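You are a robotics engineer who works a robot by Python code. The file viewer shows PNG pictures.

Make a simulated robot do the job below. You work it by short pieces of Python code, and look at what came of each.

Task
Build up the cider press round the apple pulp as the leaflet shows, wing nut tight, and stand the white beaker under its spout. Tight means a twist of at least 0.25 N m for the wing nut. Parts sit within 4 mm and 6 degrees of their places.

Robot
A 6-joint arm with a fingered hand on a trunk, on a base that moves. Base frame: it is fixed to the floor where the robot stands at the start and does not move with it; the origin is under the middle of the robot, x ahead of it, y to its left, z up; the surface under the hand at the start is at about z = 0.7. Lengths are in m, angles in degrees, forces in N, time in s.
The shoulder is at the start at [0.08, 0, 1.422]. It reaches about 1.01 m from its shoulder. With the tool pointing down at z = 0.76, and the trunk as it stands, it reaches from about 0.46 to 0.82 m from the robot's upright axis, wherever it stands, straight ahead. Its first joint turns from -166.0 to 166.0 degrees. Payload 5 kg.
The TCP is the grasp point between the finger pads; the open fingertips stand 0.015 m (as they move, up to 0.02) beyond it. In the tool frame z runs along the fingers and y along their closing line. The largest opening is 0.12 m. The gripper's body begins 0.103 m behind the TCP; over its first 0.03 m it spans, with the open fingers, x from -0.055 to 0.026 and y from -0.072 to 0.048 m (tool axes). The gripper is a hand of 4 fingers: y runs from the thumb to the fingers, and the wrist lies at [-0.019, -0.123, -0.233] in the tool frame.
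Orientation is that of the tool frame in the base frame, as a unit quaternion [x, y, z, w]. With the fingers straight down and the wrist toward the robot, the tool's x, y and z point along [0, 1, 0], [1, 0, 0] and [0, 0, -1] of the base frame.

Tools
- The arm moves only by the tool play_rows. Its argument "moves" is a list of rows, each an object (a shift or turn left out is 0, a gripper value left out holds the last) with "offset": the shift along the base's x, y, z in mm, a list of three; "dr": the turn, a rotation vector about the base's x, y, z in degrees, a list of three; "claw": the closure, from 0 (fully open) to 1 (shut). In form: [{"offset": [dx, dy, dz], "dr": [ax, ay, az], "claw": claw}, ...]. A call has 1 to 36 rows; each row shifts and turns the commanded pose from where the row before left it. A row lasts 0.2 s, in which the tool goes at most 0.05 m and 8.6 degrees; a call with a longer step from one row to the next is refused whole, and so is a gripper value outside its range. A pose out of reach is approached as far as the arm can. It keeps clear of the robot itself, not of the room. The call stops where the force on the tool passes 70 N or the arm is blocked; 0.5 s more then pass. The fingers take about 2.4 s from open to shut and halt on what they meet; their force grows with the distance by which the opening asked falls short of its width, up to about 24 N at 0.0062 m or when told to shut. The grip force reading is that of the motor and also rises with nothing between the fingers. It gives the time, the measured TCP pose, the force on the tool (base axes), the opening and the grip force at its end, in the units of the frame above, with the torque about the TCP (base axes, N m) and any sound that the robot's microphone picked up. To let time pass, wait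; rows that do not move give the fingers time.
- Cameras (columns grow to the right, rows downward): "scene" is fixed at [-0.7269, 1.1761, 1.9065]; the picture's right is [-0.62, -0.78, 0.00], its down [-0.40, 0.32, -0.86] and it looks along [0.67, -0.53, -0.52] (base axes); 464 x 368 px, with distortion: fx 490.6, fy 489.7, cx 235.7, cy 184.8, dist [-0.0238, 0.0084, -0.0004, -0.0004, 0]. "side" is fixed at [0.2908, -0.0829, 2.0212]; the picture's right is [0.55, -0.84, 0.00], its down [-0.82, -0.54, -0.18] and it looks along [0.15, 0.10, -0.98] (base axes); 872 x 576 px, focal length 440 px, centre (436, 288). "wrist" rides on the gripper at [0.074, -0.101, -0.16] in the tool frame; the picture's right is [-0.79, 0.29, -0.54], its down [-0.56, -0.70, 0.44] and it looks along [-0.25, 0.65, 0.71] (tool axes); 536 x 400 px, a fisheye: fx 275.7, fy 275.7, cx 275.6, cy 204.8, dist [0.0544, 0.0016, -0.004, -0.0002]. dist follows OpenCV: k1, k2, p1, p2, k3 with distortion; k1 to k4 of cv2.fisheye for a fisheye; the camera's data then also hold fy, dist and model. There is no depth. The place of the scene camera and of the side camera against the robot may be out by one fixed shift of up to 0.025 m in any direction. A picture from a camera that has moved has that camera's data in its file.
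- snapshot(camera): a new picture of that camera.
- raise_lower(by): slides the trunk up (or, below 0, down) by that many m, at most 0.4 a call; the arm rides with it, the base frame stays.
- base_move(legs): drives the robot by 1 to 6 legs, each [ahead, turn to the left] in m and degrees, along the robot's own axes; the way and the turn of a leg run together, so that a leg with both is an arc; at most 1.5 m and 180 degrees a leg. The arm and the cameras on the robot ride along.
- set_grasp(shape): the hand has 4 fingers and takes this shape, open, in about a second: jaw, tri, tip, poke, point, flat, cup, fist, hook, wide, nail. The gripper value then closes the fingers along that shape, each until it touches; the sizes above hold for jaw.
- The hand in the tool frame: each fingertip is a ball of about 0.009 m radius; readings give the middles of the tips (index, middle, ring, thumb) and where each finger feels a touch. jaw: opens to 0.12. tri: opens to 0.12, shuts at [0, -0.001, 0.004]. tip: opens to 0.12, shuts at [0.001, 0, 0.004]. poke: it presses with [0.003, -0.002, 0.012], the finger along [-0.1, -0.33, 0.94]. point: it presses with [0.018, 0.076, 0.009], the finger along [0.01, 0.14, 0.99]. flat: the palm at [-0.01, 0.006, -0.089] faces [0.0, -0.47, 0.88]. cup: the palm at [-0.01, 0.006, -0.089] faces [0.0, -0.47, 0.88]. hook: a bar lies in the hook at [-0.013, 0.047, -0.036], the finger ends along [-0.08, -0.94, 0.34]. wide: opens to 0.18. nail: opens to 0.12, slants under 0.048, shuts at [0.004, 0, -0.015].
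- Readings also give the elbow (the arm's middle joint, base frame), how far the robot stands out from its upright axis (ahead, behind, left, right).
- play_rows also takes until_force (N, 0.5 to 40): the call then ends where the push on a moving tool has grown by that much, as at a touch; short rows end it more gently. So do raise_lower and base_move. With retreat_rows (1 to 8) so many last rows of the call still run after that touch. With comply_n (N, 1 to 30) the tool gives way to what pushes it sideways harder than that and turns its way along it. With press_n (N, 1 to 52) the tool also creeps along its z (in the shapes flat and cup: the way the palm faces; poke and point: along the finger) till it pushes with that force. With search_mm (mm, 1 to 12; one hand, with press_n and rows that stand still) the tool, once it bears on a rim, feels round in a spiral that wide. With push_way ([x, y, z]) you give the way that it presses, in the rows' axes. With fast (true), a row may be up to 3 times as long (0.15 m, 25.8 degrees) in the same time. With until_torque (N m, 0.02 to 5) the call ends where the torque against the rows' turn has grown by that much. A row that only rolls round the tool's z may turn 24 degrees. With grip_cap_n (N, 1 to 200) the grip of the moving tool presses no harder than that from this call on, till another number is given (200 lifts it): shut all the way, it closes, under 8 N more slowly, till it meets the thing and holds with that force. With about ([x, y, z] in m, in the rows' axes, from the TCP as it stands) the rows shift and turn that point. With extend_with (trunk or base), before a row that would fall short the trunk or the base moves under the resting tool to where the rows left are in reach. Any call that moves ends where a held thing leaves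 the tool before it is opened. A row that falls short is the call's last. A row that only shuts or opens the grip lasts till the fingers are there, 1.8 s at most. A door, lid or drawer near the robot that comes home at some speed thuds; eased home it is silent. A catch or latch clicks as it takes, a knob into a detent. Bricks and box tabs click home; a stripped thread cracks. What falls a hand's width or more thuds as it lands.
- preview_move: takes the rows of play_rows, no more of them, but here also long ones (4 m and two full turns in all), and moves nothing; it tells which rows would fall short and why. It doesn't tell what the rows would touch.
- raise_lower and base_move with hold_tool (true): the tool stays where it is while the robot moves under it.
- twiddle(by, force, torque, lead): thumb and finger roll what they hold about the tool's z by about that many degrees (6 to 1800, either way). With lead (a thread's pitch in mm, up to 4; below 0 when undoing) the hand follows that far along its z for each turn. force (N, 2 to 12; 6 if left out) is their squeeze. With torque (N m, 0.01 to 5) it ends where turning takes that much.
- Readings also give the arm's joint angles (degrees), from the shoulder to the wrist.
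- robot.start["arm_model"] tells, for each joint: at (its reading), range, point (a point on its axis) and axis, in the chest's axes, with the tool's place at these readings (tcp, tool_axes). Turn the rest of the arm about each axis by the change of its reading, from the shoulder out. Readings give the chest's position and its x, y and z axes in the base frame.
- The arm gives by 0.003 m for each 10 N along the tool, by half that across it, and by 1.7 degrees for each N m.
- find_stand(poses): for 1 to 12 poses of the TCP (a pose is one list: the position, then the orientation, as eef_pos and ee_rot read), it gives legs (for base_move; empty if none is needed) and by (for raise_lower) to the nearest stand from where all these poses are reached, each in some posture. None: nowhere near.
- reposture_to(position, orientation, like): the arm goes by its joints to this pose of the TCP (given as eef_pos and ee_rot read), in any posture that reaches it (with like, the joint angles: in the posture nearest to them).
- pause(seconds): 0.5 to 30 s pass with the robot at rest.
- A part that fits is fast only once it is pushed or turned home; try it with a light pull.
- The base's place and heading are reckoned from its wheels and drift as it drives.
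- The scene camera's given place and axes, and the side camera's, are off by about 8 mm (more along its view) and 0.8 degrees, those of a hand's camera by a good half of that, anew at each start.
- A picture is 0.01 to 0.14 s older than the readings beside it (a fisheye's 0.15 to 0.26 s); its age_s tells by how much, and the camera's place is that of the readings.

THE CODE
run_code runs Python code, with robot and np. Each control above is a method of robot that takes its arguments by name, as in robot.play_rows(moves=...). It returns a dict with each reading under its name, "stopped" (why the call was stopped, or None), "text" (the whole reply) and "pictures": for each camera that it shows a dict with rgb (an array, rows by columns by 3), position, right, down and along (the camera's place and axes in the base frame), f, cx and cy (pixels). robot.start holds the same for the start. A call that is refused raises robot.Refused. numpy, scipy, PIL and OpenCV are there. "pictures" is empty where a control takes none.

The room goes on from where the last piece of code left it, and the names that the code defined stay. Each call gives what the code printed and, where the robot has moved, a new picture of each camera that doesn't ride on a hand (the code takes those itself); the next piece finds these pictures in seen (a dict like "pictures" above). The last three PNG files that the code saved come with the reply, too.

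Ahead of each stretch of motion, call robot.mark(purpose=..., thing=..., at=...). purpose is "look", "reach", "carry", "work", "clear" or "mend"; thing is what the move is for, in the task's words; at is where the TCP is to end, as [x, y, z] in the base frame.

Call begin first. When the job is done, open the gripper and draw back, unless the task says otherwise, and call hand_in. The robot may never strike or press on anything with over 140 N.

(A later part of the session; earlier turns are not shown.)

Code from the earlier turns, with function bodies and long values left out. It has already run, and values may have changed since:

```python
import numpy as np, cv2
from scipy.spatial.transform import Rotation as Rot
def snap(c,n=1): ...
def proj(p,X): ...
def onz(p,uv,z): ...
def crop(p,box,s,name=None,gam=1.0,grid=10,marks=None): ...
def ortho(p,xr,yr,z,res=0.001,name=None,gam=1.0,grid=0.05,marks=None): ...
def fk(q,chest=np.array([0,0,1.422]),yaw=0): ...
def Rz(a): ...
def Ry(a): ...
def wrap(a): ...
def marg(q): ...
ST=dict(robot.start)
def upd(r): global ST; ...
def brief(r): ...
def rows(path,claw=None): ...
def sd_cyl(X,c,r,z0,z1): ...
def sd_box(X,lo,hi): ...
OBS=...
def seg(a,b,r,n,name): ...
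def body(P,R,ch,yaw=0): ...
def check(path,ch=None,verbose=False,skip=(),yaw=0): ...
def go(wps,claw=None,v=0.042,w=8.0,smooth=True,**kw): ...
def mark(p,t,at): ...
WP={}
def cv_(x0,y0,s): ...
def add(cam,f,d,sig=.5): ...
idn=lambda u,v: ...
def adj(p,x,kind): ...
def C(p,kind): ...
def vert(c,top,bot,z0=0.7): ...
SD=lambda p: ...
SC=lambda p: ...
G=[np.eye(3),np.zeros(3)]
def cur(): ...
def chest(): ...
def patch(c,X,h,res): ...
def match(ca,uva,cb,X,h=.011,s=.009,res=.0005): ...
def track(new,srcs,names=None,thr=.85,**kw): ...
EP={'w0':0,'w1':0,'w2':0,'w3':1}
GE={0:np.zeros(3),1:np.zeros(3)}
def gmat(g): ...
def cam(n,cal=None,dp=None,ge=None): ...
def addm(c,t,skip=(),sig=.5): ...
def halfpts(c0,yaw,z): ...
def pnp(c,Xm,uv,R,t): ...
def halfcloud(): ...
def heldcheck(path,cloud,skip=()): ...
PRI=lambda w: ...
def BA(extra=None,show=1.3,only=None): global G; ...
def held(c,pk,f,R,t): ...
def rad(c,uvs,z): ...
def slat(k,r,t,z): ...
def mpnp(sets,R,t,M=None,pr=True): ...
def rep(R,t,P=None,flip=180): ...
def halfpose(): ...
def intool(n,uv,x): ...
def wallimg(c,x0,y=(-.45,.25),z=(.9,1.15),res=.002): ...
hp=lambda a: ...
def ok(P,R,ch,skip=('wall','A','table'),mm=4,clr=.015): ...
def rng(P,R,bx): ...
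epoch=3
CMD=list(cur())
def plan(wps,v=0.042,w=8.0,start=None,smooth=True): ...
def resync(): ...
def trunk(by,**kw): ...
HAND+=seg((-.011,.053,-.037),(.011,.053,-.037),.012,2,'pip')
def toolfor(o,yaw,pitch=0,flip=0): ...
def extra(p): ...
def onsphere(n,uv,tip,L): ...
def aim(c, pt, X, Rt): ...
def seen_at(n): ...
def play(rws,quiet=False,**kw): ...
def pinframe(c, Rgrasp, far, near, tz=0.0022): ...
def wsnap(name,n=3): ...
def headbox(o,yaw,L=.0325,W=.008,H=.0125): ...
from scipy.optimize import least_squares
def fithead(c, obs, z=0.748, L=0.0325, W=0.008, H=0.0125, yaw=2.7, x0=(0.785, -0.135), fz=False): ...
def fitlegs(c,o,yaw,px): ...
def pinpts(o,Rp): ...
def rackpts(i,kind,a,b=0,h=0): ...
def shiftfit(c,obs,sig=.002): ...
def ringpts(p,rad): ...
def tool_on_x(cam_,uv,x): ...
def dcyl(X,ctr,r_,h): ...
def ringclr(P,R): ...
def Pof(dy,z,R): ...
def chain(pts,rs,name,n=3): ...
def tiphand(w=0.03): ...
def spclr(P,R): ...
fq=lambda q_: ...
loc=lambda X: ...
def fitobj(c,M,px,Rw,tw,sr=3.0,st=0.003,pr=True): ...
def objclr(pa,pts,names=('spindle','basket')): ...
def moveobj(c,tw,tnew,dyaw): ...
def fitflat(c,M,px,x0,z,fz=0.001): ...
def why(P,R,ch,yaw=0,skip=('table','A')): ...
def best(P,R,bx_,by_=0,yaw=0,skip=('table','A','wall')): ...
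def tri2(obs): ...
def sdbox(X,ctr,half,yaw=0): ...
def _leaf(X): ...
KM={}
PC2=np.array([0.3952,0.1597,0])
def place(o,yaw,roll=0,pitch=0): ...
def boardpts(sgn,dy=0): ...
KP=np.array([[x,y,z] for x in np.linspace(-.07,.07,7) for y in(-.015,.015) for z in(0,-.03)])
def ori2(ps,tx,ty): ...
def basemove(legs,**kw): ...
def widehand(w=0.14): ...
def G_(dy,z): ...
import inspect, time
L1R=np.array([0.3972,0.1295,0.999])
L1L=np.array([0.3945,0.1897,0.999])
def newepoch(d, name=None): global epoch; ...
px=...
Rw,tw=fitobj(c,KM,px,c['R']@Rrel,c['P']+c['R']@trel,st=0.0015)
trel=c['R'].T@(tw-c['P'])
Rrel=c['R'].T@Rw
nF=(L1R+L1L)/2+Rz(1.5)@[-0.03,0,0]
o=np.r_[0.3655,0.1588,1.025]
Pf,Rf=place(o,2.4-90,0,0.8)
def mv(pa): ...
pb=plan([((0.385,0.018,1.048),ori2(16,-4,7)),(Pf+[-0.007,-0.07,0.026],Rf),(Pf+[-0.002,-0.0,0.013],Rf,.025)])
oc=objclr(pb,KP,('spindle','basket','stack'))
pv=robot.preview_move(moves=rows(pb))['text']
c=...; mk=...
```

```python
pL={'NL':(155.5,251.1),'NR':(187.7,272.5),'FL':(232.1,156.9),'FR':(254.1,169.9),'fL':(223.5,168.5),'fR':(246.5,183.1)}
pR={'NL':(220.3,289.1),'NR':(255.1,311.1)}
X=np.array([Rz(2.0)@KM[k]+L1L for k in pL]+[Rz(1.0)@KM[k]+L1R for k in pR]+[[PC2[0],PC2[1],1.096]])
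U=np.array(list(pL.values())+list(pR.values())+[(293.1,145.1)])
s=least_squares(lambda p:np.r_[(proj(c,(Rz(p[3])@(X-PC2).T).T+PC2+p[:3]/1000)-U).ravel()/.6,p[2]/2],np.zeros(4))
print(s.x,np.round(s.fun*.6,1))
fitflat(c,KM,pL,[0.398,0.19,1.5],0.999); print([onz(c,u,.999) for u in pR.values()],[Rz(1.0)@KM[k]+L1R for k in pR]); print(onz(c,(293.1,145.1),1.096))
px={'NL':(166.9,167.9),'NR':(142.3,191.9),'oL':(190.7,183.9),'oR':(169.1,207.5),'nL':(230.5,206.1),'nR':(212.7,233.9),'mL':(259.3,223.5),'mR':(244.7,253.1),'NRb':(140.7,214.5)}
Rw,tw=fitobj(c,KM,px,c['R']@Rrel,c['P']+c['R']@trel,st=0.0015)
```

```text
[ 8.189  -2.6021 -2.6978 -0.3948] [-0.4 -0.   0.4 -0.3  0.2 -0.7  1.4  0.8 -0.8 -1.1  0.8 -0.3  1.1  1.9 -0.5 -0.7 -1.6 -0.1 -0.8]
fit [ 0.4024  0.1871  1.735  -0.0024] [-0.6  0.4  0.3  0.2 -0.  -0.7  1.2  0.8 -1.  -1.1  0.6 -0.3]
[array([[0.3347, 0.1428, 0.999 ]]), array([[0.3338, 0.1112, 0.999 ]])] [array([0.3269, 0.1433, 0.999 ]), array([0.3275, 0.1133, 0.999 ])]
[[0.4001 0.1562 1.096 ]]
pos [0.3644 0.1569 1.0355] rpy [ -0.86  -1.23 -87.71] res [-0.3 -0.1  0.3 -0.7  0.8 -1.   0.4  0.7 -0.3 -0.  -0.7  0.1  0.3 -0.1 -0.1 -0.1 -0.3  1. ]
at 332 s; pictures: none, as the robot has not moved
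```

```python
print(ST['robot x, y, heading'],ST['chest position'],ST['chest axes'])
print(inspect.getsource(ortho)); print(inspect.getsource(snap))
sd=snap('side',6)
try:
    S_c=dict(SD); S_c['rgb']=sd['rgb']; S_c['f32']=sd.get('f32',sd['rgb'])
except Exception as e: print(e)
ortho(S_c,(0.28,0.52),(0.06,0.30),1.0,0.00025,'a.png',.6,0.02)
ortho(S_c,(0.28,0.52),(0.06,0.30),1.0355,0.00025,'b.png',.6,0.02)
```

```text
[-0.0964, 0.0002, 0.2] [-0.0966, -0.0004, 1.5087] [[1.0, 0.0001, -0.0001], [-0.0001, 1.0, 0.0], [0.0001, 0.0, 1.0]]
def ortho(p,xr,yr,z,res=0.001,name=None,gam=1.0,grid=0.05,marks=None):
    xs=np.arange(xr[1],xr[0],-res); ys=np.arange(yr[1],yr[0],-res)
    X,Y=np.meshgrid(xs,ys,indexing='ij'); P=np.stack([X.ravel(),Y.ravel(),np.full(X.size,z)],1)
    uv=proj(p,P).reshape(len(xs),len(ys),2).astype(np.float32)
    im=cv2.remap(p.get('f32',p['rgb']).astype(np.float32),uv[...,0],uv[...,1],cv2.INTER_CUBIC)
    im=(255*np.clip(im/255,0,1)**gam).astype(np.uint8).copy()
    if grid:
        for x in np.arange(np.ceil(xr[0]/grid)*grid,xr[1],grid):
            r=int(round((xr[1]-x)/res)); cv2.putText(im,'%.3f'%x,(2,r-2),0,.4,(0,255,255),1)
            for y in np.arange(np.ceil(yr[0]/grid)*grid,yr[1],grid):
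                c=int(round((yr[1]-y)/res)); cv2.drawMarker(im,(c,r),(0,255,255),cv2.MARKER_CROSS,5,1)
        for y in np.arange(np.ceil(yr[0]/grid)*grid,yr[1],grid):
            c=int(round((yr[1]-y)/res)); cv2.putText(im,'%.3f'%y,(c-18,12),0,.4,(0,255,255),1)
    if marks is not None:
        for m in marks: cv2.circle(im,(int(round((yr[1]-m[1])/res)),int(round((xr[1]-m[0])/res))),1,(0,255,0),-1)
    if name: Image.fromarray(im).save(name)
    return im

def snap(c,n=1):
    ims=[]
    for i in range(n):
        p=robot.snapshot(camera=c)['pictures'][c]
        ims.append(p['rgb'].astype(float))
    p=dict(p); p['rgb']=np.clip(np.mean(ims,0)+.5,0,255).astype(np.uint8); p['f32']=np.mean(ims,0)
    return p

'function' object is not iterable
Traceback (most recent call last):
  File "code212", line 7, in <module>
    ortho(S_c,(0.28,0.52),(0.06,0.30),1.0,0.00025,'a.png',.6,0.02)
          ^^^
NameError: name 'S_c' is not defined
at 332 s; pictures: none, as the robot has not moved
```

```python
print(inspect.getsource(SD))
S_c=SD()
mk=np.array([Rz(1.5)@v+o_ for o_ in (L1R,L1L) for k,v in KM.items() if 'b' not in k])
ortho(S_c,(0.28,0.52),(0.06,0.30),0.999,0.00025,'a.png',.6,0.02,marks=mk)
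ortho(S_c,(0.28,0.52),(0.06,0.30),1.0355,0.00025,'b.png',.6,0.02,marks=[Rw@v+tw for k,v in KM.items() if 'b' not in k])
crop(c,(0,0,536,400),2,'c.png',grid=20,gam=.8)
```

```text
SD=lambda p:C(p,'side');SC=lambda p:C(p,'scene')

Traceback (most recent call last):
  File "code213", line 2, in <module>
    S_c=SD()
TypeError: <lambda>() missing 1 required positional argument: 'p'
at 332 s; pictures: none, as the robot has not moved
```

```python
S_c=SD(sd)
mk=np.array([Rz(1.5)@v+o_ for o_ in (L1R,L1L) for k,v in KM.items() if 'b' not in k])
ortho(S_c,(0.28,0.52),(0.06,0.30),0.999,0.00025,'a.png',.6,0.02,marks=mk)
ortho(S_c,(0.28,0.52),(0.06,0.30),1.0355,0.00025,'b.png',.6,0.02,marks=[Rw@v+tw for k,v in KM.items() if 'b' not in k])
_=crop(c,(0,0,536,400),2,'c.png',grid=20,gam=.8)
```

```text
at 332 s; pictures: a.png, b.png, c.png
```

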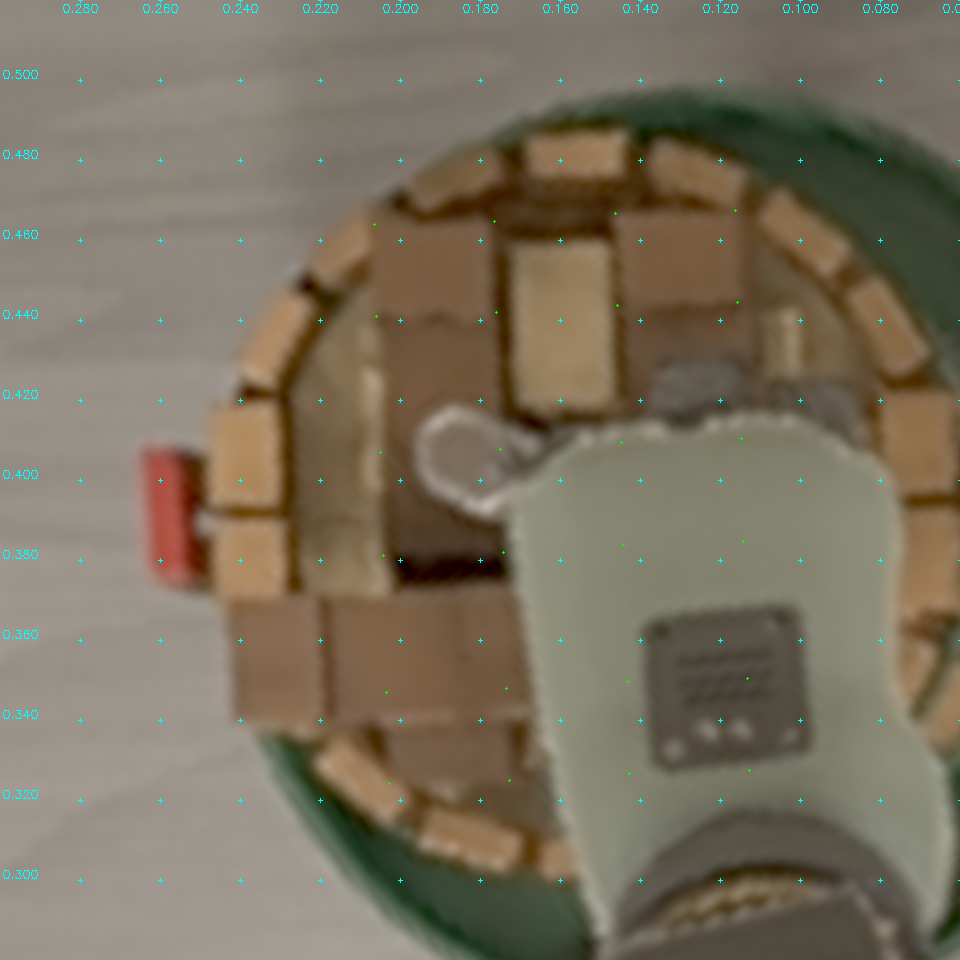

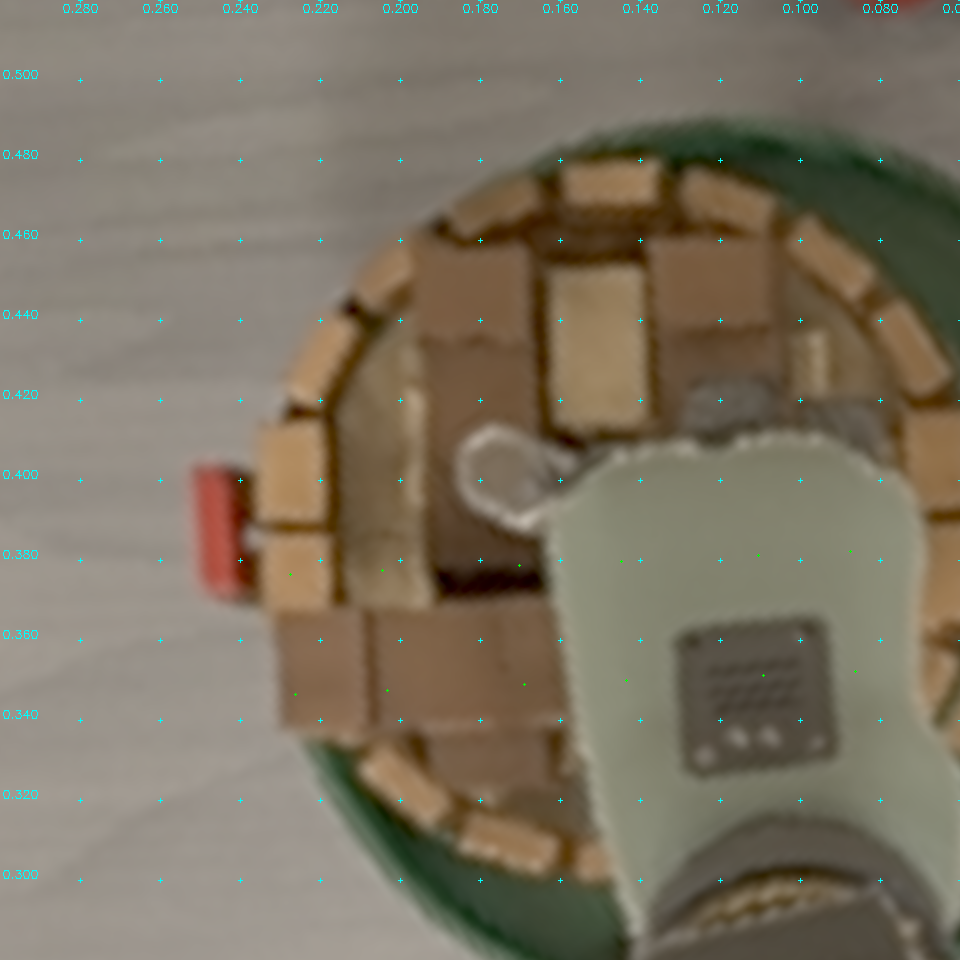

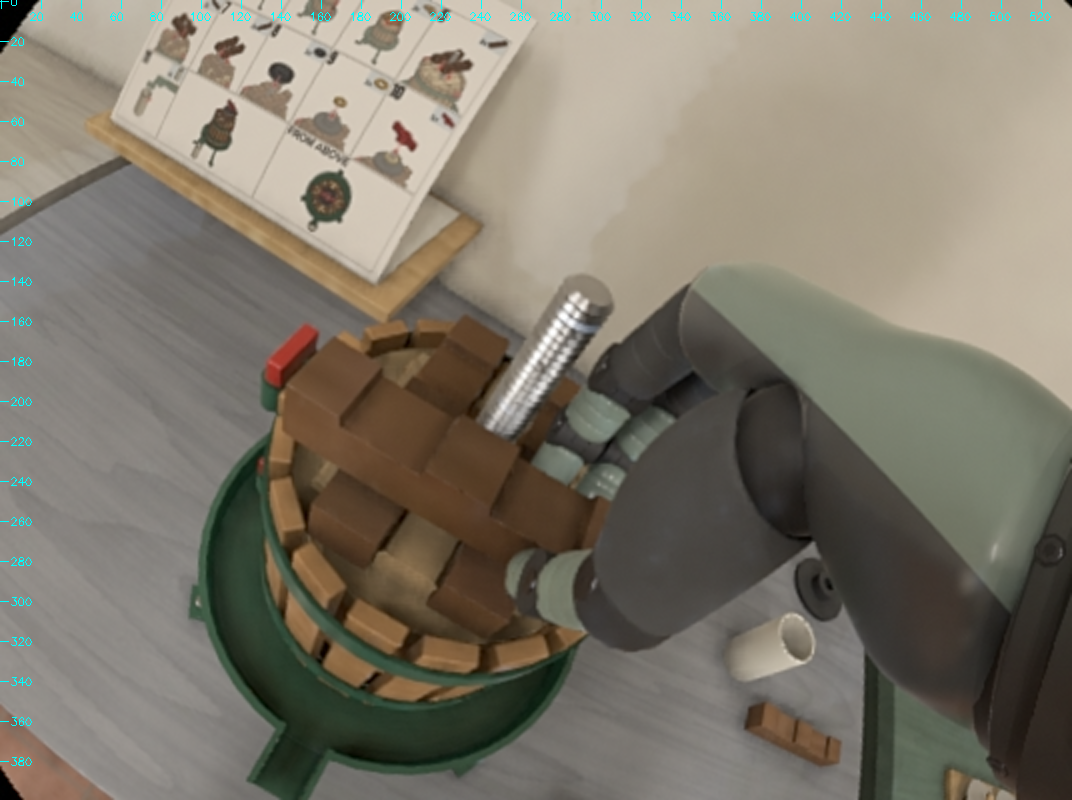

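```python
newepoch((-0.0109,0.0036),'w102'); c0=seen_at('w102')
time.sleep(0.5)
c=wsnap('w103'); print(np.abs(c['f32']-c0['f32']).mean(), c['P'],c0['P'],c['Pr'],CMD[0],WP['w103'].get('age_s'))
d=cv2.phaseCorrelate(c0['f32'][20:140,40:260].mean(2),c['f32'][20:140,40:260].mean(2)); print(d)
d=cv2.phaseCorrelate(c0['f32'][280:400,100:250].mean(2),c['f32'][280:400,100:250].mean(2)); print(d)
mk=np.array([Rz(1.5)@v+o_ for o_ in (L1R,L1L) for k,v in KM.items() if 'b' not in k]+[[PC2[0],PC2[1],1.096]])
_=crop(c,(100,110,350,340),5,'a.png',gam=.6,marks=mk)
```

```text
0.7073823590381426 [0.3533 0.1234 1.0289] [0.3535 0.1226 1.0289] [0.3535 0.1226 1.0289] [0.3511 0.1254 1.0293] 0.23
((0.4958469088031734, 0.008119745329103978), 0.9929023031600294)
((0.0013738467279438282, -0.004330698974342795), 1.0025337047614507)
at 332 s; pictures: a.png
```

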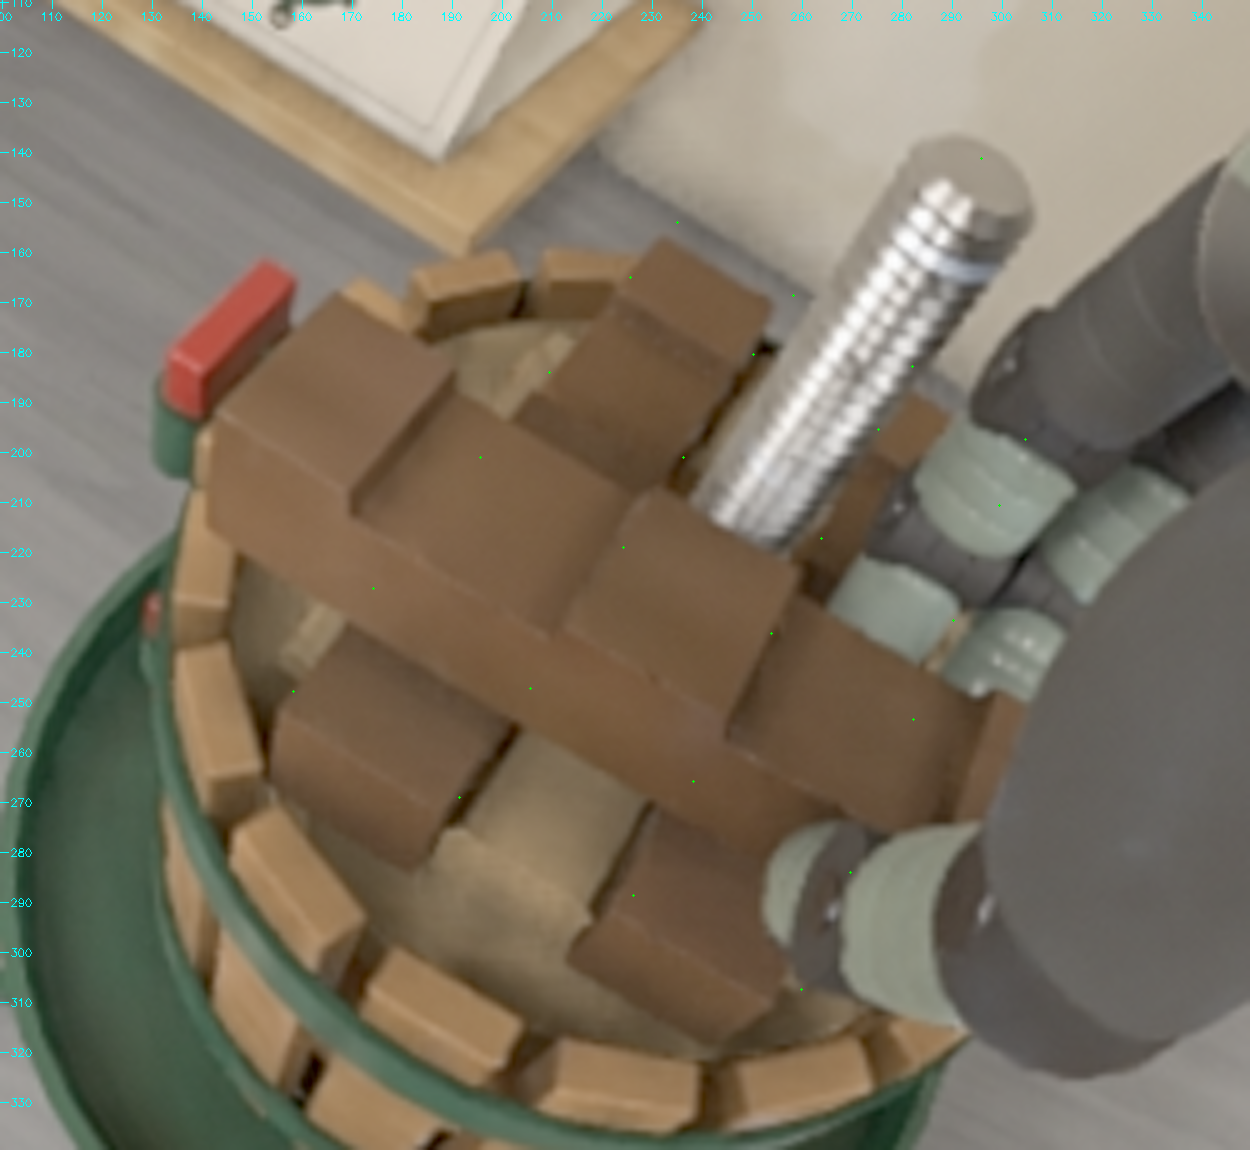

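```python
Rw,tw=fitobj(c,KM,px,c['R']@Rrel,c['P']+c['R']@trel,st=0.0015)
def moveobj3(c,Rw,tw,Rn,tn):
    D=Rn@Rw.T; Pn=np.array(tn)+D@(c['P']-tw); return c['cmd'][0]+(Pn-c['P']),D@c['cmd'][1]
T1=moveobj3(c,Rw,tw,Rz(-87.6)@Ry(0.2),tw+[0.0108,-0.0007,-0.006])
pa=plan([T1],v=0.006); print(len(pa),T1[0]-CMD[0])
r=play(rows(pa),until_force=3)
c=wsnap('w104'); print(c['P'],c['Pr'],CMD[0])
_=crop(c,(100,110,350,340),5,'a.png',gam=.6,marks=mk)
S_c=SD(snap('side',6)); _=ortho(S_c,(0.30,0.48),(0.09,0.27),0.999,0.0002,'b.png',.6,0.02,marks=mk); _=ortho(S_c,(0.30,0.48),(0.09,0.27),1.031,0.0002,'c.png',.6,0.02)
```

```text
pos [0.3535 0.1605 1.0355] rpy [ -0.86  -1.23 -87.71] res [-0.3 -0.1  0.3 -0.7  0.8 -1.   0.4  0.7 -0.3 -0.  -0.7  0.1  0.3 -0.1 -0.1 -0.1 -0.3  1. ]
6 [ 0.011  -0.0005 -0.0069]
t 333.0 stop: None P [0.3639 0.1255 1.0232] zax [ 0.0731  0.1674 -0.9832] yax [0.9909 0.0995 0.0906] F [-0.7, -0.5, -0.4] T [-0.04, 0.03, 0.02] w 0.0274 g 16.0 chest 1.5087
    touch: [[0.007, 0.0155, 0.0041], [-0.0133, 0.0141, 0.0035], [-0.0336, 0.0126, 0.0003], [-0.0008, -0.015, 0.0031]]
    joint angles: [-11.9, -14.4, 0.0, 133.9, 3.5, -76.5, 9.1]
    joints allow a turn about the tool's z of: [70.0, -90.0]
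    off cmd mm [1.8 0.7 0.8] deg [-0.5  0.5  0.3]
[0.3652 0.1255 1.0236] [0.3639 0.1255 1.0232] [0.3621 0.1248 1.0224]
at 333 s; pictures: scene, side, a.png, b.png, c.png
```

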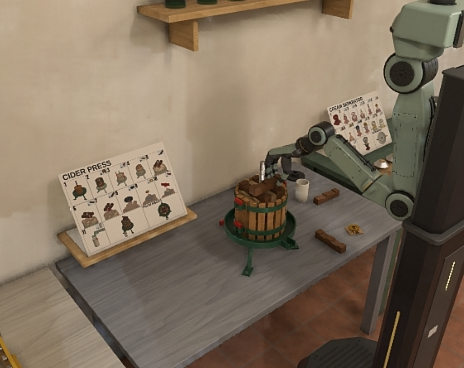

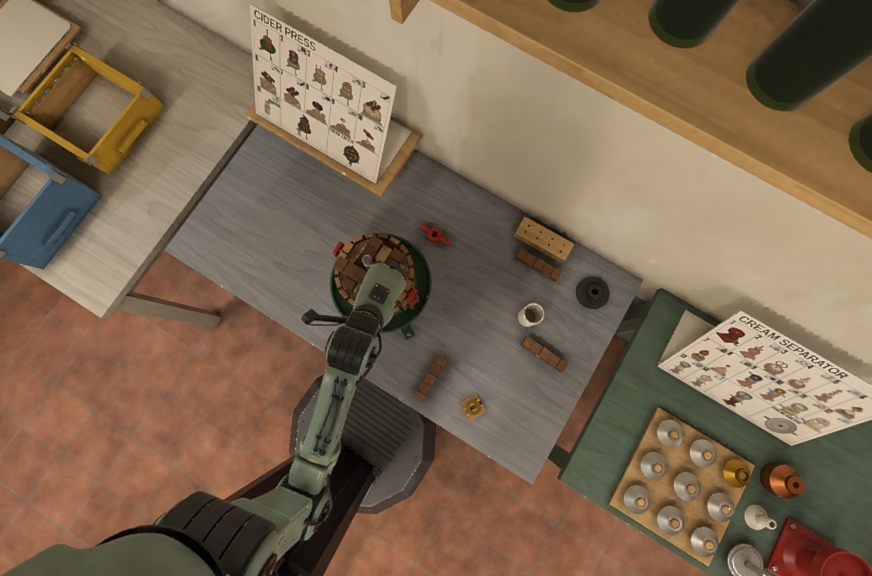

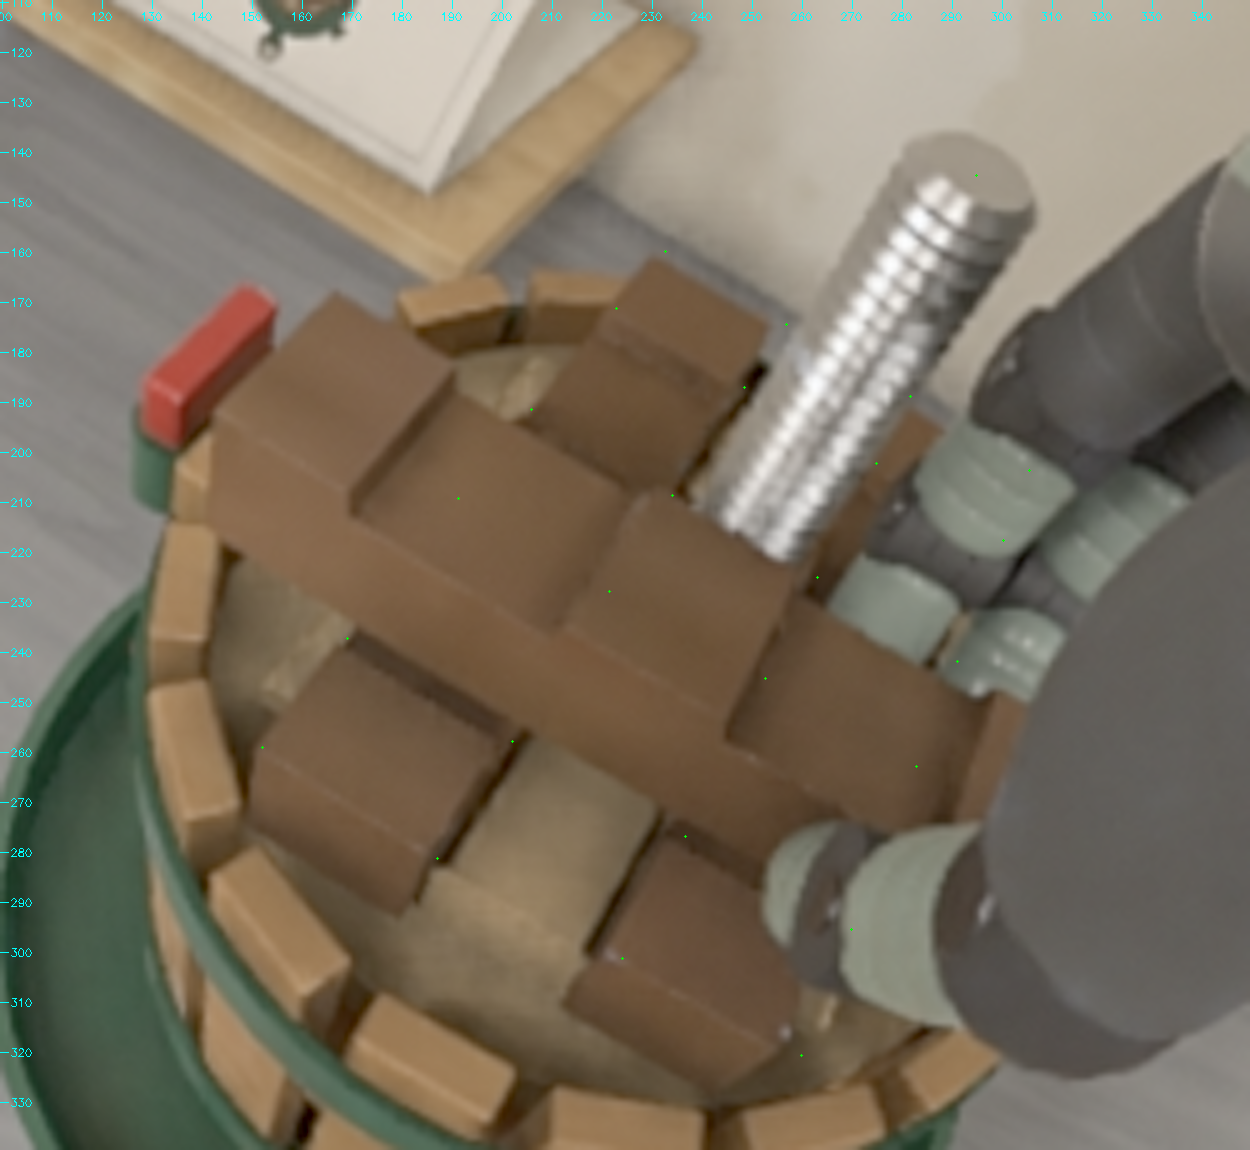

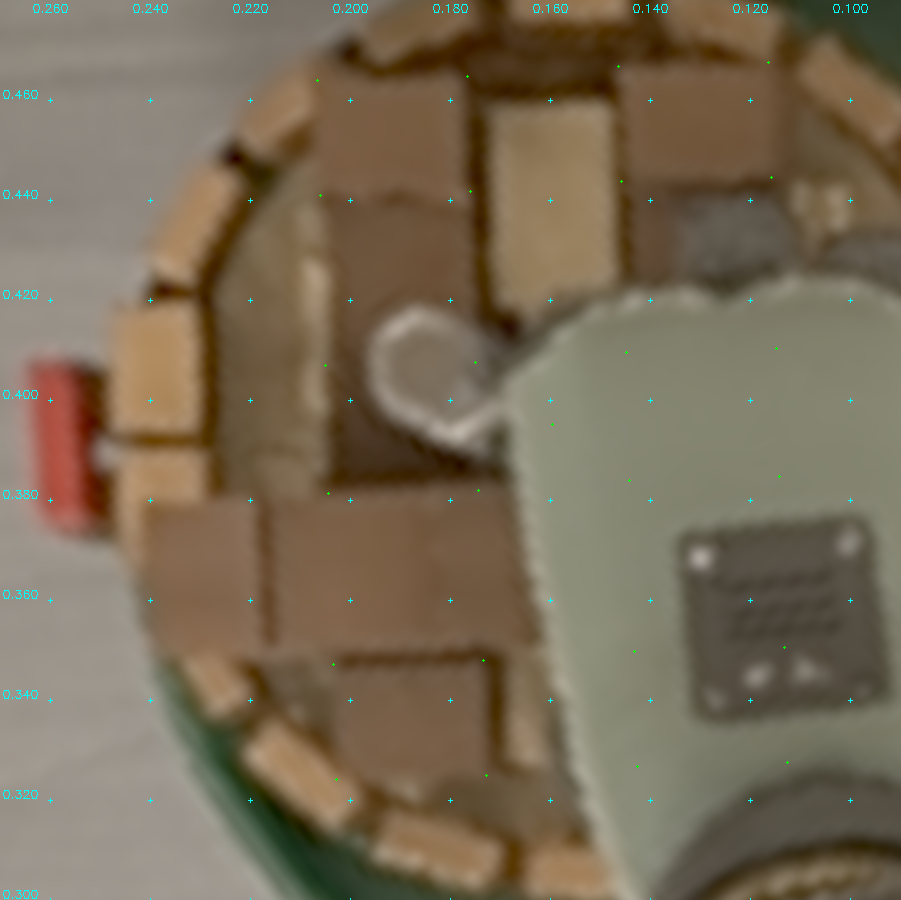

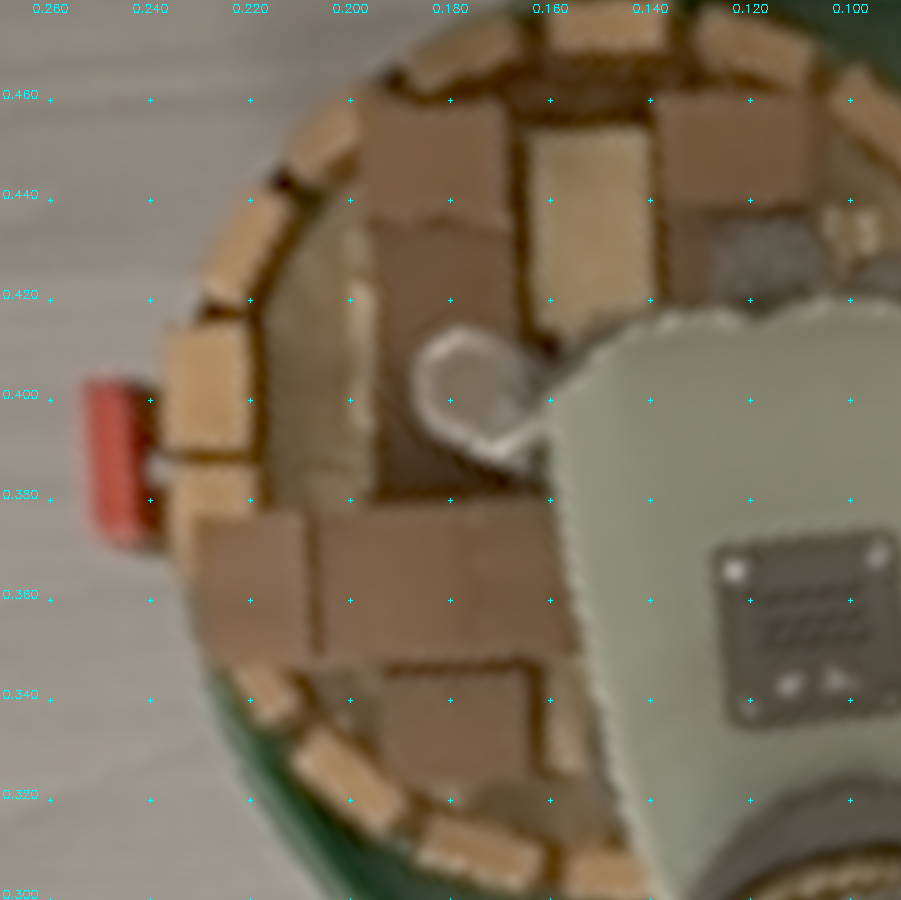

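```python
rw=[{'offset':[0.4,-0.5,-2.0]},{'offset':[0.3,-0.4,-2.0]}]+[{'offset':[0,0,-1.3]} for _ in range(7)]
r=play(rw,until_force=2.5)
c=wsnap('w105'); print(c['P'],c['Pr'],CMD[0])
_=crop(c,(100,110,350,340),5,'a.png',gam=.6,marks=mk)
S_c=SD(snap('side',6)); _=ortho(S_c,(0.30,0.48),(0.09,0.27),1.025,0.0002,'c.png',.6,0.02)
```

```text
t 335.2 stop: stopped in row 9: the force on the tool changed by as much as was asked; the commanded pose now lies on the row's line, as far along as the tool got P [0.3654 0.1245 1.0142] zax [ 0.0731  0.1674 -0.9832] yax [0.9909 0.0995 0.0906] F [0.5, -0.3, 0.3] T [-0.05, 0.03, -0.03] w 0.0271 g 16.0 chest 1.5087
    touch: [[0.008, 0.0149, 0.0036], [-0.0136, 0.0139, 0.0035], [-0.0324, 0.0135, 0.0005], [-0.001, -0.0162, 0.0036]]
    joint angles: [-11.6, -14.9, 0.0, 132.8, 3.6, -75.0, 8.8]
    joints allow a turn about the tool's z of: [70.0, -90.0]
    stopped in row 9: the force on the tool changed by as much as was asked; the commanded pose now lies on the row's line, as far along as the tool got
    off cmd mm [0. 0. 0.] deg [0. 0. 0.]
[0.3656 0.1249 1.0157] [0.3654 0.1245 1.0142] [0.3654 0.1245 1.0142]
at 335 s; pictures: scene, side, a.png, c.png
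```

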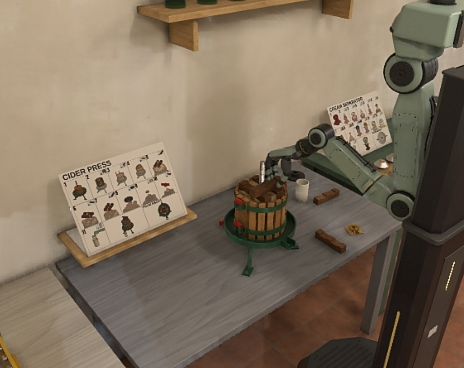

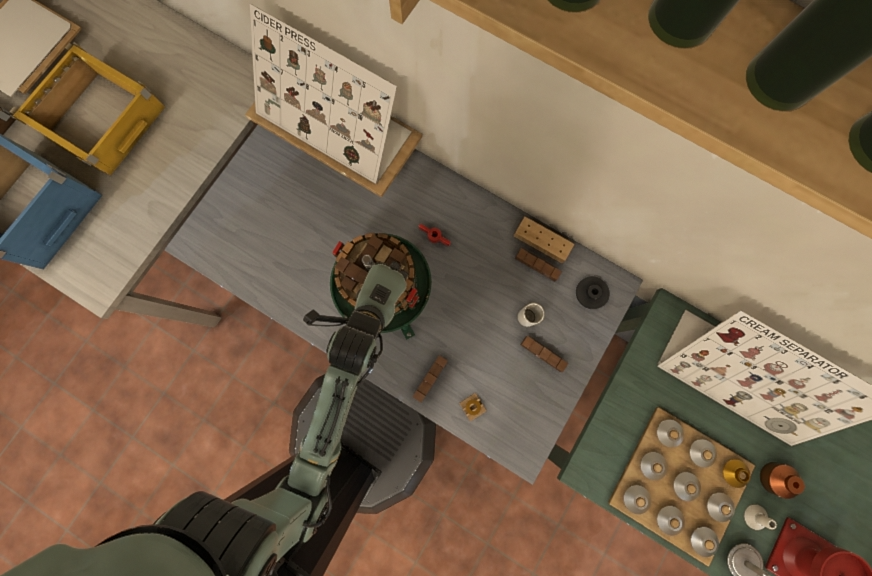

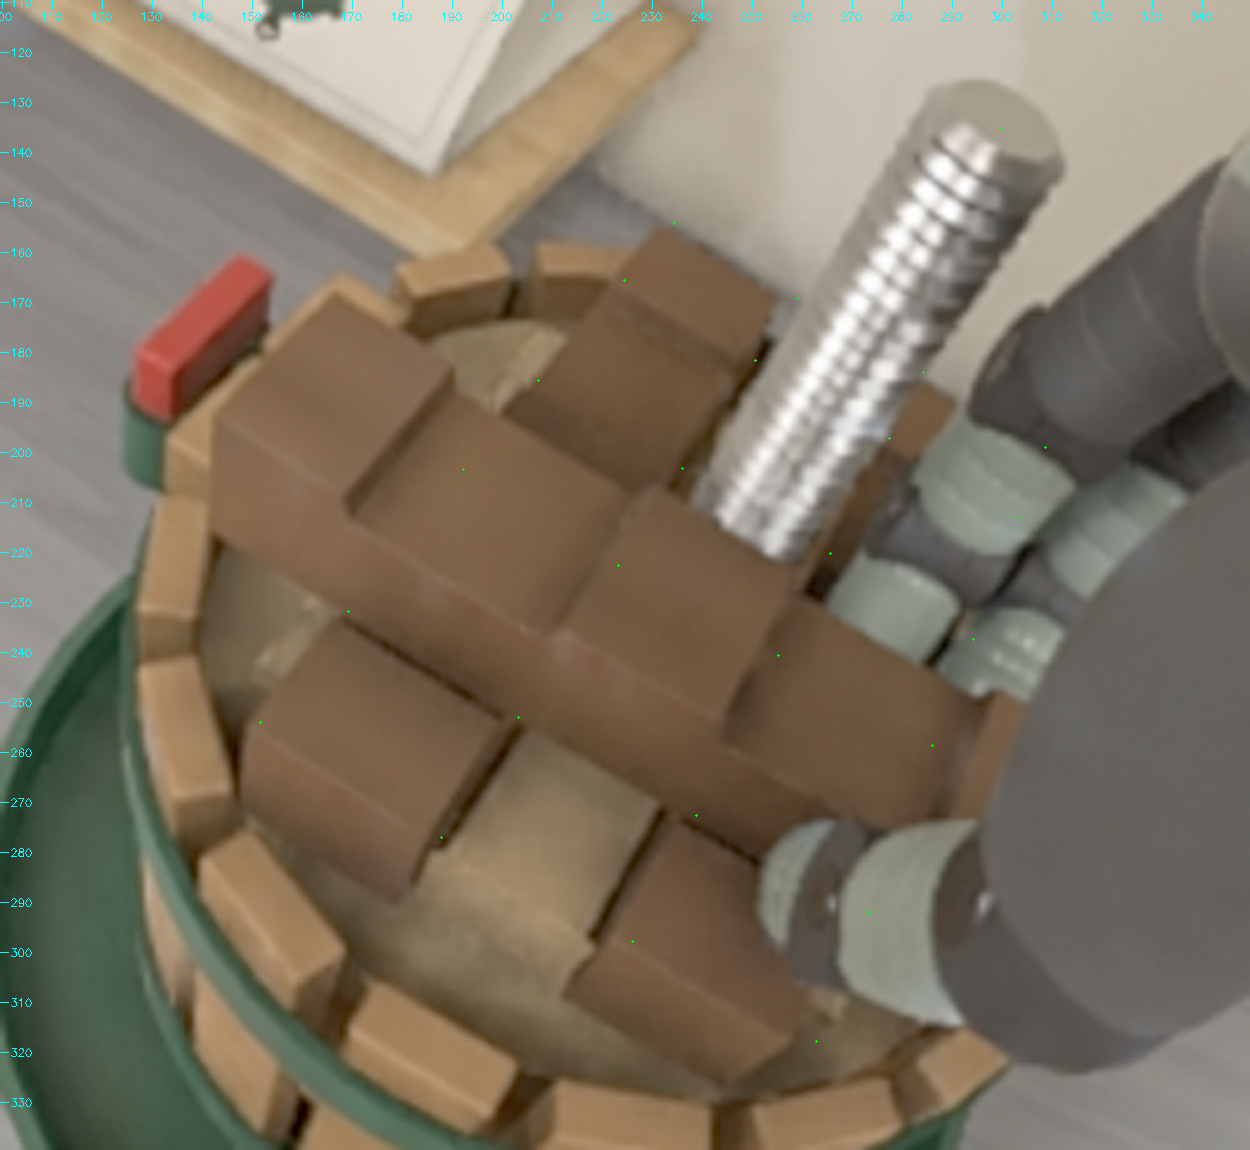

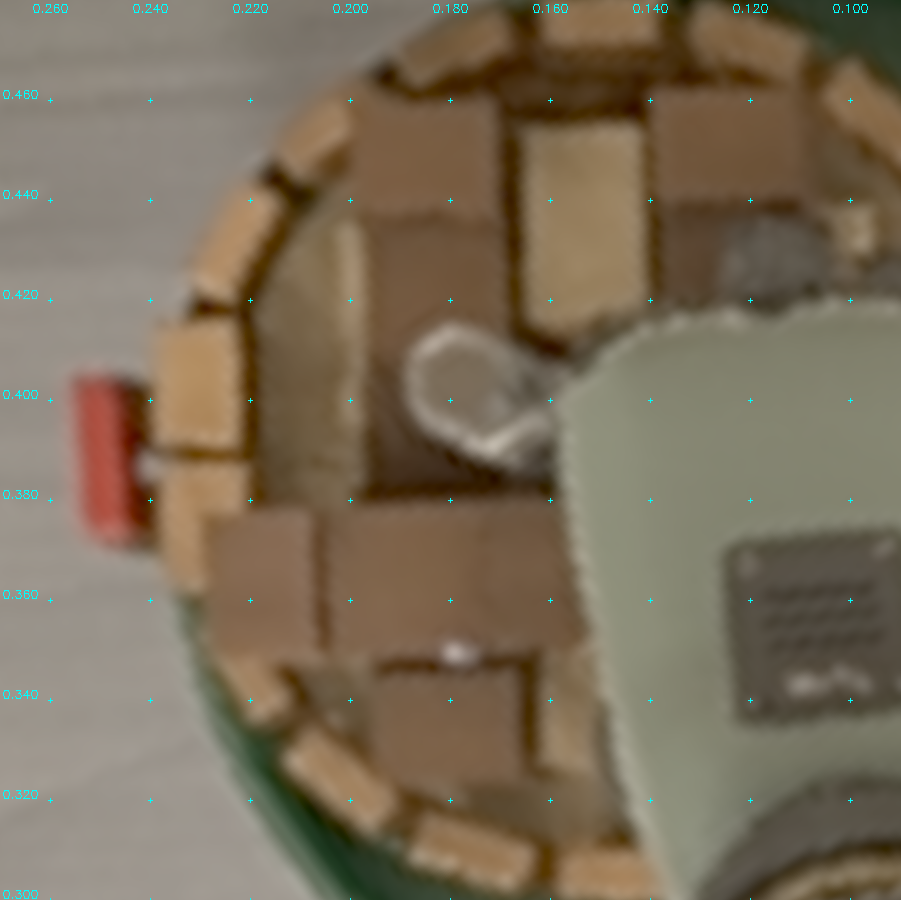

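```python
L2F=np.array([0.3650,0.1590,1.025])
def stackobs(bl):
    def f(X):
        X=np.atleast_2d(X); d=np.full(len(X),9.)
        for o,yw in bl:
            q=np.abs((X-(o-[0,0,.015]))@Rz(yw))-[.07,.015,.015]
            d=np.minimum(d,np.linalg.norm(np.maximum(q,0),axis=1)+np.minimum(q.max(1),0))
        return d
    return f
BL=[(L1R,1.2),(L1L,1.8),(L2F,92.4)]; OBS['stack']=stackobs(BL)
HAND[:]=widehand(0.04)
for tx in (-4,0,4):
  for ty in (-5,0,5,10):
    Rp=ori2(2.4,tx,ty); o=np.array([0.4250,0.1607,1.025]); Pp=o+Rz(2.4)@[0,0.036,-0.009]
    Rk_=ori2(90.4,tx,ty); Pk=np.array([0.2535-0.036,-0.095,0.721])
    print(tx,ty,spclr(Pp,Rp),why(Pp,Rp,chest()),why(Pk,Rk_,chest(),skip=('A',)),np.round(fk(body(Pk,Rk_,chest())[0],np.zeros(3))[2][3],3))
```

```text
-4 -5 (np.float64(17.4), 'thumb') (27, 120, {'spindle': (17, 'thumb'), 'basket': (24, 'thumb'), 'stack': (1, 'thumb')}) (17, 71, {'table': (7, 'thumb')}) [ 0.101 -0.021 -0.408]
-4 0 (np.float64(14.8), 'palm') (26, 121, {'spindle': (15, 'palm'), 'basket': (24, 'thumb'), 'stack': (1, 'thumb')}) (16, 68, {'table': (7, 'thumb')}) [ 0.113 -0.031 -0.406]
-4 5 (np.float64(12.8), 'palm') (25, 122, {'spindle': (13, 'palm'), 'basket': (24, 'middle'), 'stack': (1, 'thumb')}) (15, 65, {'table': (7, 'middle')}) [ 0.127 -0.041 -0.404]
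-4 10 (np.float64(6.8), 'thumb') (25, 122, {'spindle': (7, 'thumb'), 'basket': (23, 'middle'), 'stack': (1, 'thumb')}) (15, 61, {'table': (6, 'middle')}) [ 0.143 -0.051 -0.401]
0 -5 (np.float64(17.6), 'thumb') (25, 118, {'spindle': (18, 'thumb'), 'basket': (24, 'index'), 'stack': (3, 'index')}) (20, 75, {'table': (7, 'index')}) [ 0.09  -0.009 -0.409]
0 0 (np.float64(17.0), 'thumb') (27, 120, {'spindle': (17, 'thumb'), 'basket': (23, 'middle'), 'stack': (2, 'middle')}) (18, 72, {'table': (6, 'middle')}) [ 0.102 -0.019 -0.408]
0 5 (np.float64(11.4), 'thumb') (26, 121, {'spindle': (11, 'thumb'), 'basket': (22, 'middle'), 'stack': (1, 'middle')}) (17, 69, {'table': (5, 'middle')}) [ 0.116 -0.029 -0.406]
0 10 (np.float64(4.5), 'thumb') (26, 121, {'spindle': (5, 'thumb'), 'basket': (21, 'middle'), 'stack': (0, 'middle')}) (16, 65, {'table': (4, 'middle')}) [ 0.133 -0.04  -0.403]
4 -5 (np.float64(17.8), 'thumb') (21, 117, {'spindle': (18, 'thumb'), 'basket': (22, 'index'), 'stack': (1, 'index')}) (22, 79, {'table': (5, 'index')}) [ 0.078  0.001 -0.409]
4 0 (np.float64(16.9), 'thumb') (23, 118, {'spindle': (17, 'thumb'), 'basket': (21, 'middle'), 'stack': (0, 'middle')}) (21, 76, {'table': (4, 'middle')}) [ 0.091 -0.009 -0.409]
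4 5 (np.float64(10.7), 'thumb') (25, 119, {'spindle': (11, 'thumb'), 'basket': (20, 'middle'), 'stack': (-1, 'middle')}) (19, 73, {'table': (3, 'middle')}) [ 0.106 -0.02  -0.408]
4 10 (np.float64(3.7), 'thumb') (27, 120, {'spindle': (4, 'thumb'), 'basket': (19, 'middle'), 'stack': (-2, 'middle')}) (17, 69, {'table': (2, 'middle')}) [ 0.123 -0.03  -0.405]
at 335 s; pictures: none, as the robot has not moved
```

```python
P0,R0_=CMD[0].copy(),CMD[1].copy()
Rk=ori2(90.4,-2,0); Pk=np.array([0.2535-0.036,-0.095,0.7235])
HAND[:]=widehand(0.046)
pa=plan([(P0+[-0.001,-0.006,0.028],R0_,.016),((0.375,0.06,1.05),ori2(12,-4,6)),((0.365,-0.03,1.0),ori2(38,-3,3)),((0.29,-0.09,0.86),ori2(72,-2,0)),(Pk+[0,0,0.045],Rk)])
check(pa); pv=robot.preview_move(moves=rows(pa))['text']; print(pv[:200])
print([why(P,R,chest()) for P,R in pa[:6]])
```

```text
rows 16 joint margin (np.float64(8.6), 13, array([  39.,   -3.,    0.,   93.,   36., -106., -112.])) elbow (np.float64(0.015), np.float64(-0.014), 0) {'spindle': (0.005, 'index', 0), 'basket': (0.022, 'thumb', 0), 'stack': (0.001, 'thumb', 0)}
every row is in reach
fingertips at the last pose, as now bent (base frame): [[0.211, -0.077, 0.766], [0.233, -0.075, 0.766], [0.253, -0.077, 0.769], [0.218, -0.119, 0.765]]
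[(14, 133, {'spindle': (5, 'index'), 'basket': (22, 'thumb'), 'stack': (1, 'thumb')}), (14, 133, {'spindle': (6, 'index'), 'stack': (5, 'thumb')}), (12, 135, {'spindle': (10, 'index'), 'stack': (6, 'index')}), (11, 136, {'spindle': (24, 'index'), 'stack': (11, 'thumb')}), (11, 136, {'stack': (17, 'index')}), (13, 134, {})]
at 335 s; pictures: scene, side
```

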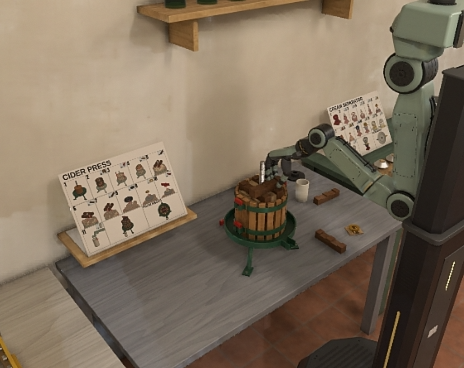

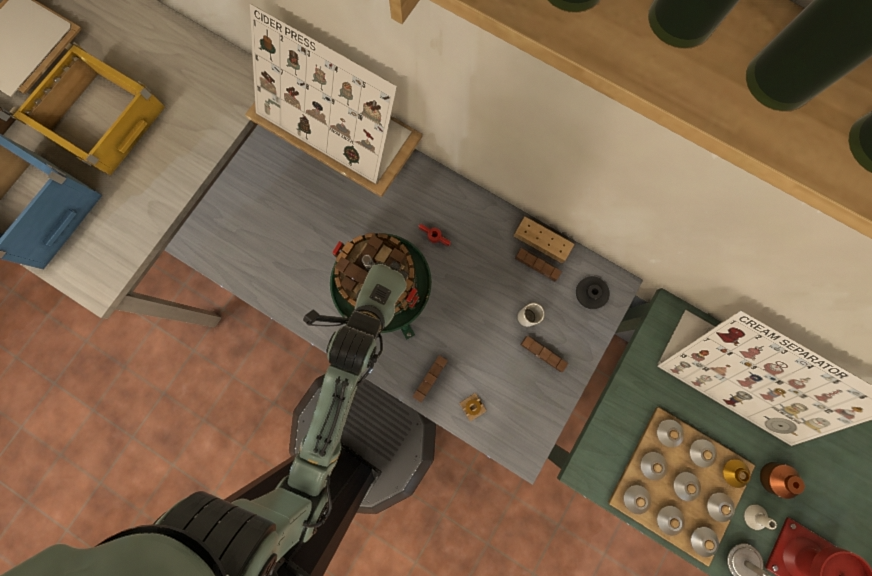

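```python
mark('clear','block',pa[3][0])
rw=rows(pa)
for k,d in enumerate(rw): d['claw']=0.755 if k<4 else 0.69
r=play([{'claw':0.755}],grip_cap_n=16); print(r.get('touch'))
if not r.get('touch'):
    mark('reach','block',Pk)
    r=play(rw)
    c=wsnap('w106'); print(c['P'],c['Pr'],CMD[0])
    mk5=np.array([Rz(0.4)@v+[0.2535,-0.095,0.73] for v in KM.values()])
    _=crop(c,(160,180,420,400),5,'a.png',gam=.6,marks=mk5)
    S_c=SD(snap('side',6)); _=ortho(S_c,(0.30,0.48),(0.07,0.25),1.025,0.0002,'c.png',.6,0.02,marks=[Rz(92.4)@v+L2F for k,v in KM.items() if 'b' not in k])
```

```text
t 336.9 stop: None P [0.3661 0.1237 1.0158] zax [ 0.0731  0.1674 -0.9832] yax [0.9909 0.0995 0.0906] F [1.7, -0.3, 4.2] T [-0.02, 0.13, 0.02] w 0.0463 g 0.1 chest 1.5088
    mean force: [0.59, 0.22, 2.04]
    touch: [-, -, -, [-0.0073, -0.0367, 0.0142]]
    joint angles: [-11.6, -14.7, 0.0, 132.9, 3.7, -75.2, 8.8]
    joints allow a turn about the tool's z of: [70.0, -90.0]
    off cmd mm [ 0.7 -0.8  1.6] deg [0. 0. 0.]
[None, None, None, [-0.0073, -0.0367, 0.0142]]
at 337 s; pictures: scene, side
```

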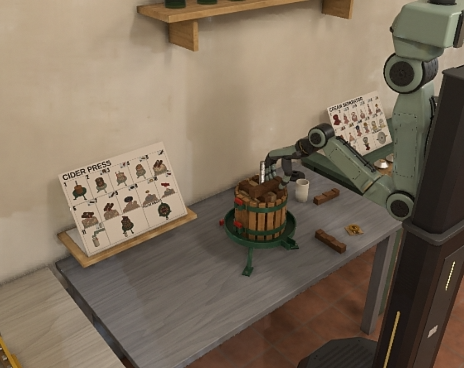

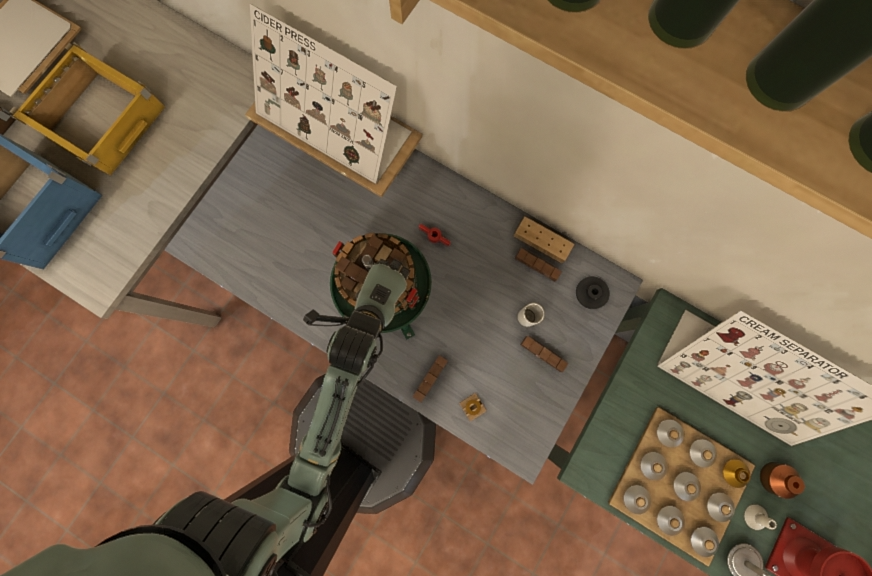

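```python
mark('reach','block',Pk)
r=play(rw)
c=wsnap('w106'); print(c['P'],c['Pr'],CMD[0])
mk5=np.array([Rz(0.4)@v+[0.2535,-0.095,0.73] for v in KM.values()])
_=crop(c,(160,180,420,400),5,'a.png',gam=.6,marks=mk5)
S_c=SD(snap('side',6)); _=ortho(S_c,(0.30,0.48),(0.07,0.25),1.025,0.0002,'c.png',.6,0.02,marks=[Rz(92.4)@v+L2F for k,v in KM.items() if 'b' not in k])
```

```text
t 340.7 stop: None P [ 0.2168 -0.0935  0.7683] zax [-0.0041  0.038  -0.9993] yax [-0.0085  0.9992  0.038 ] F [0.0, -0.2, 0.3] T [-0.02, 0.06, -0.02] w 0.0551 g 0.1 chest 1.5087
    joint angles: [41.6, -2.8, 0.0, 81.5, 28.8, -105.5, -131.1]
    joints allow a turn about the tool's z of: [60.0, -40.0]
    off cmd mm [-0.7  1.5 -0.2] deg [0.2 0.2 0.1]
[ 0.2184 -0.0925  0.7683] [ 0.2168 -0.0935  0.7683] [ 0.2175 -0.095   0.7685]
at 341 s; pictures: scene, side, a.png, c.png
```

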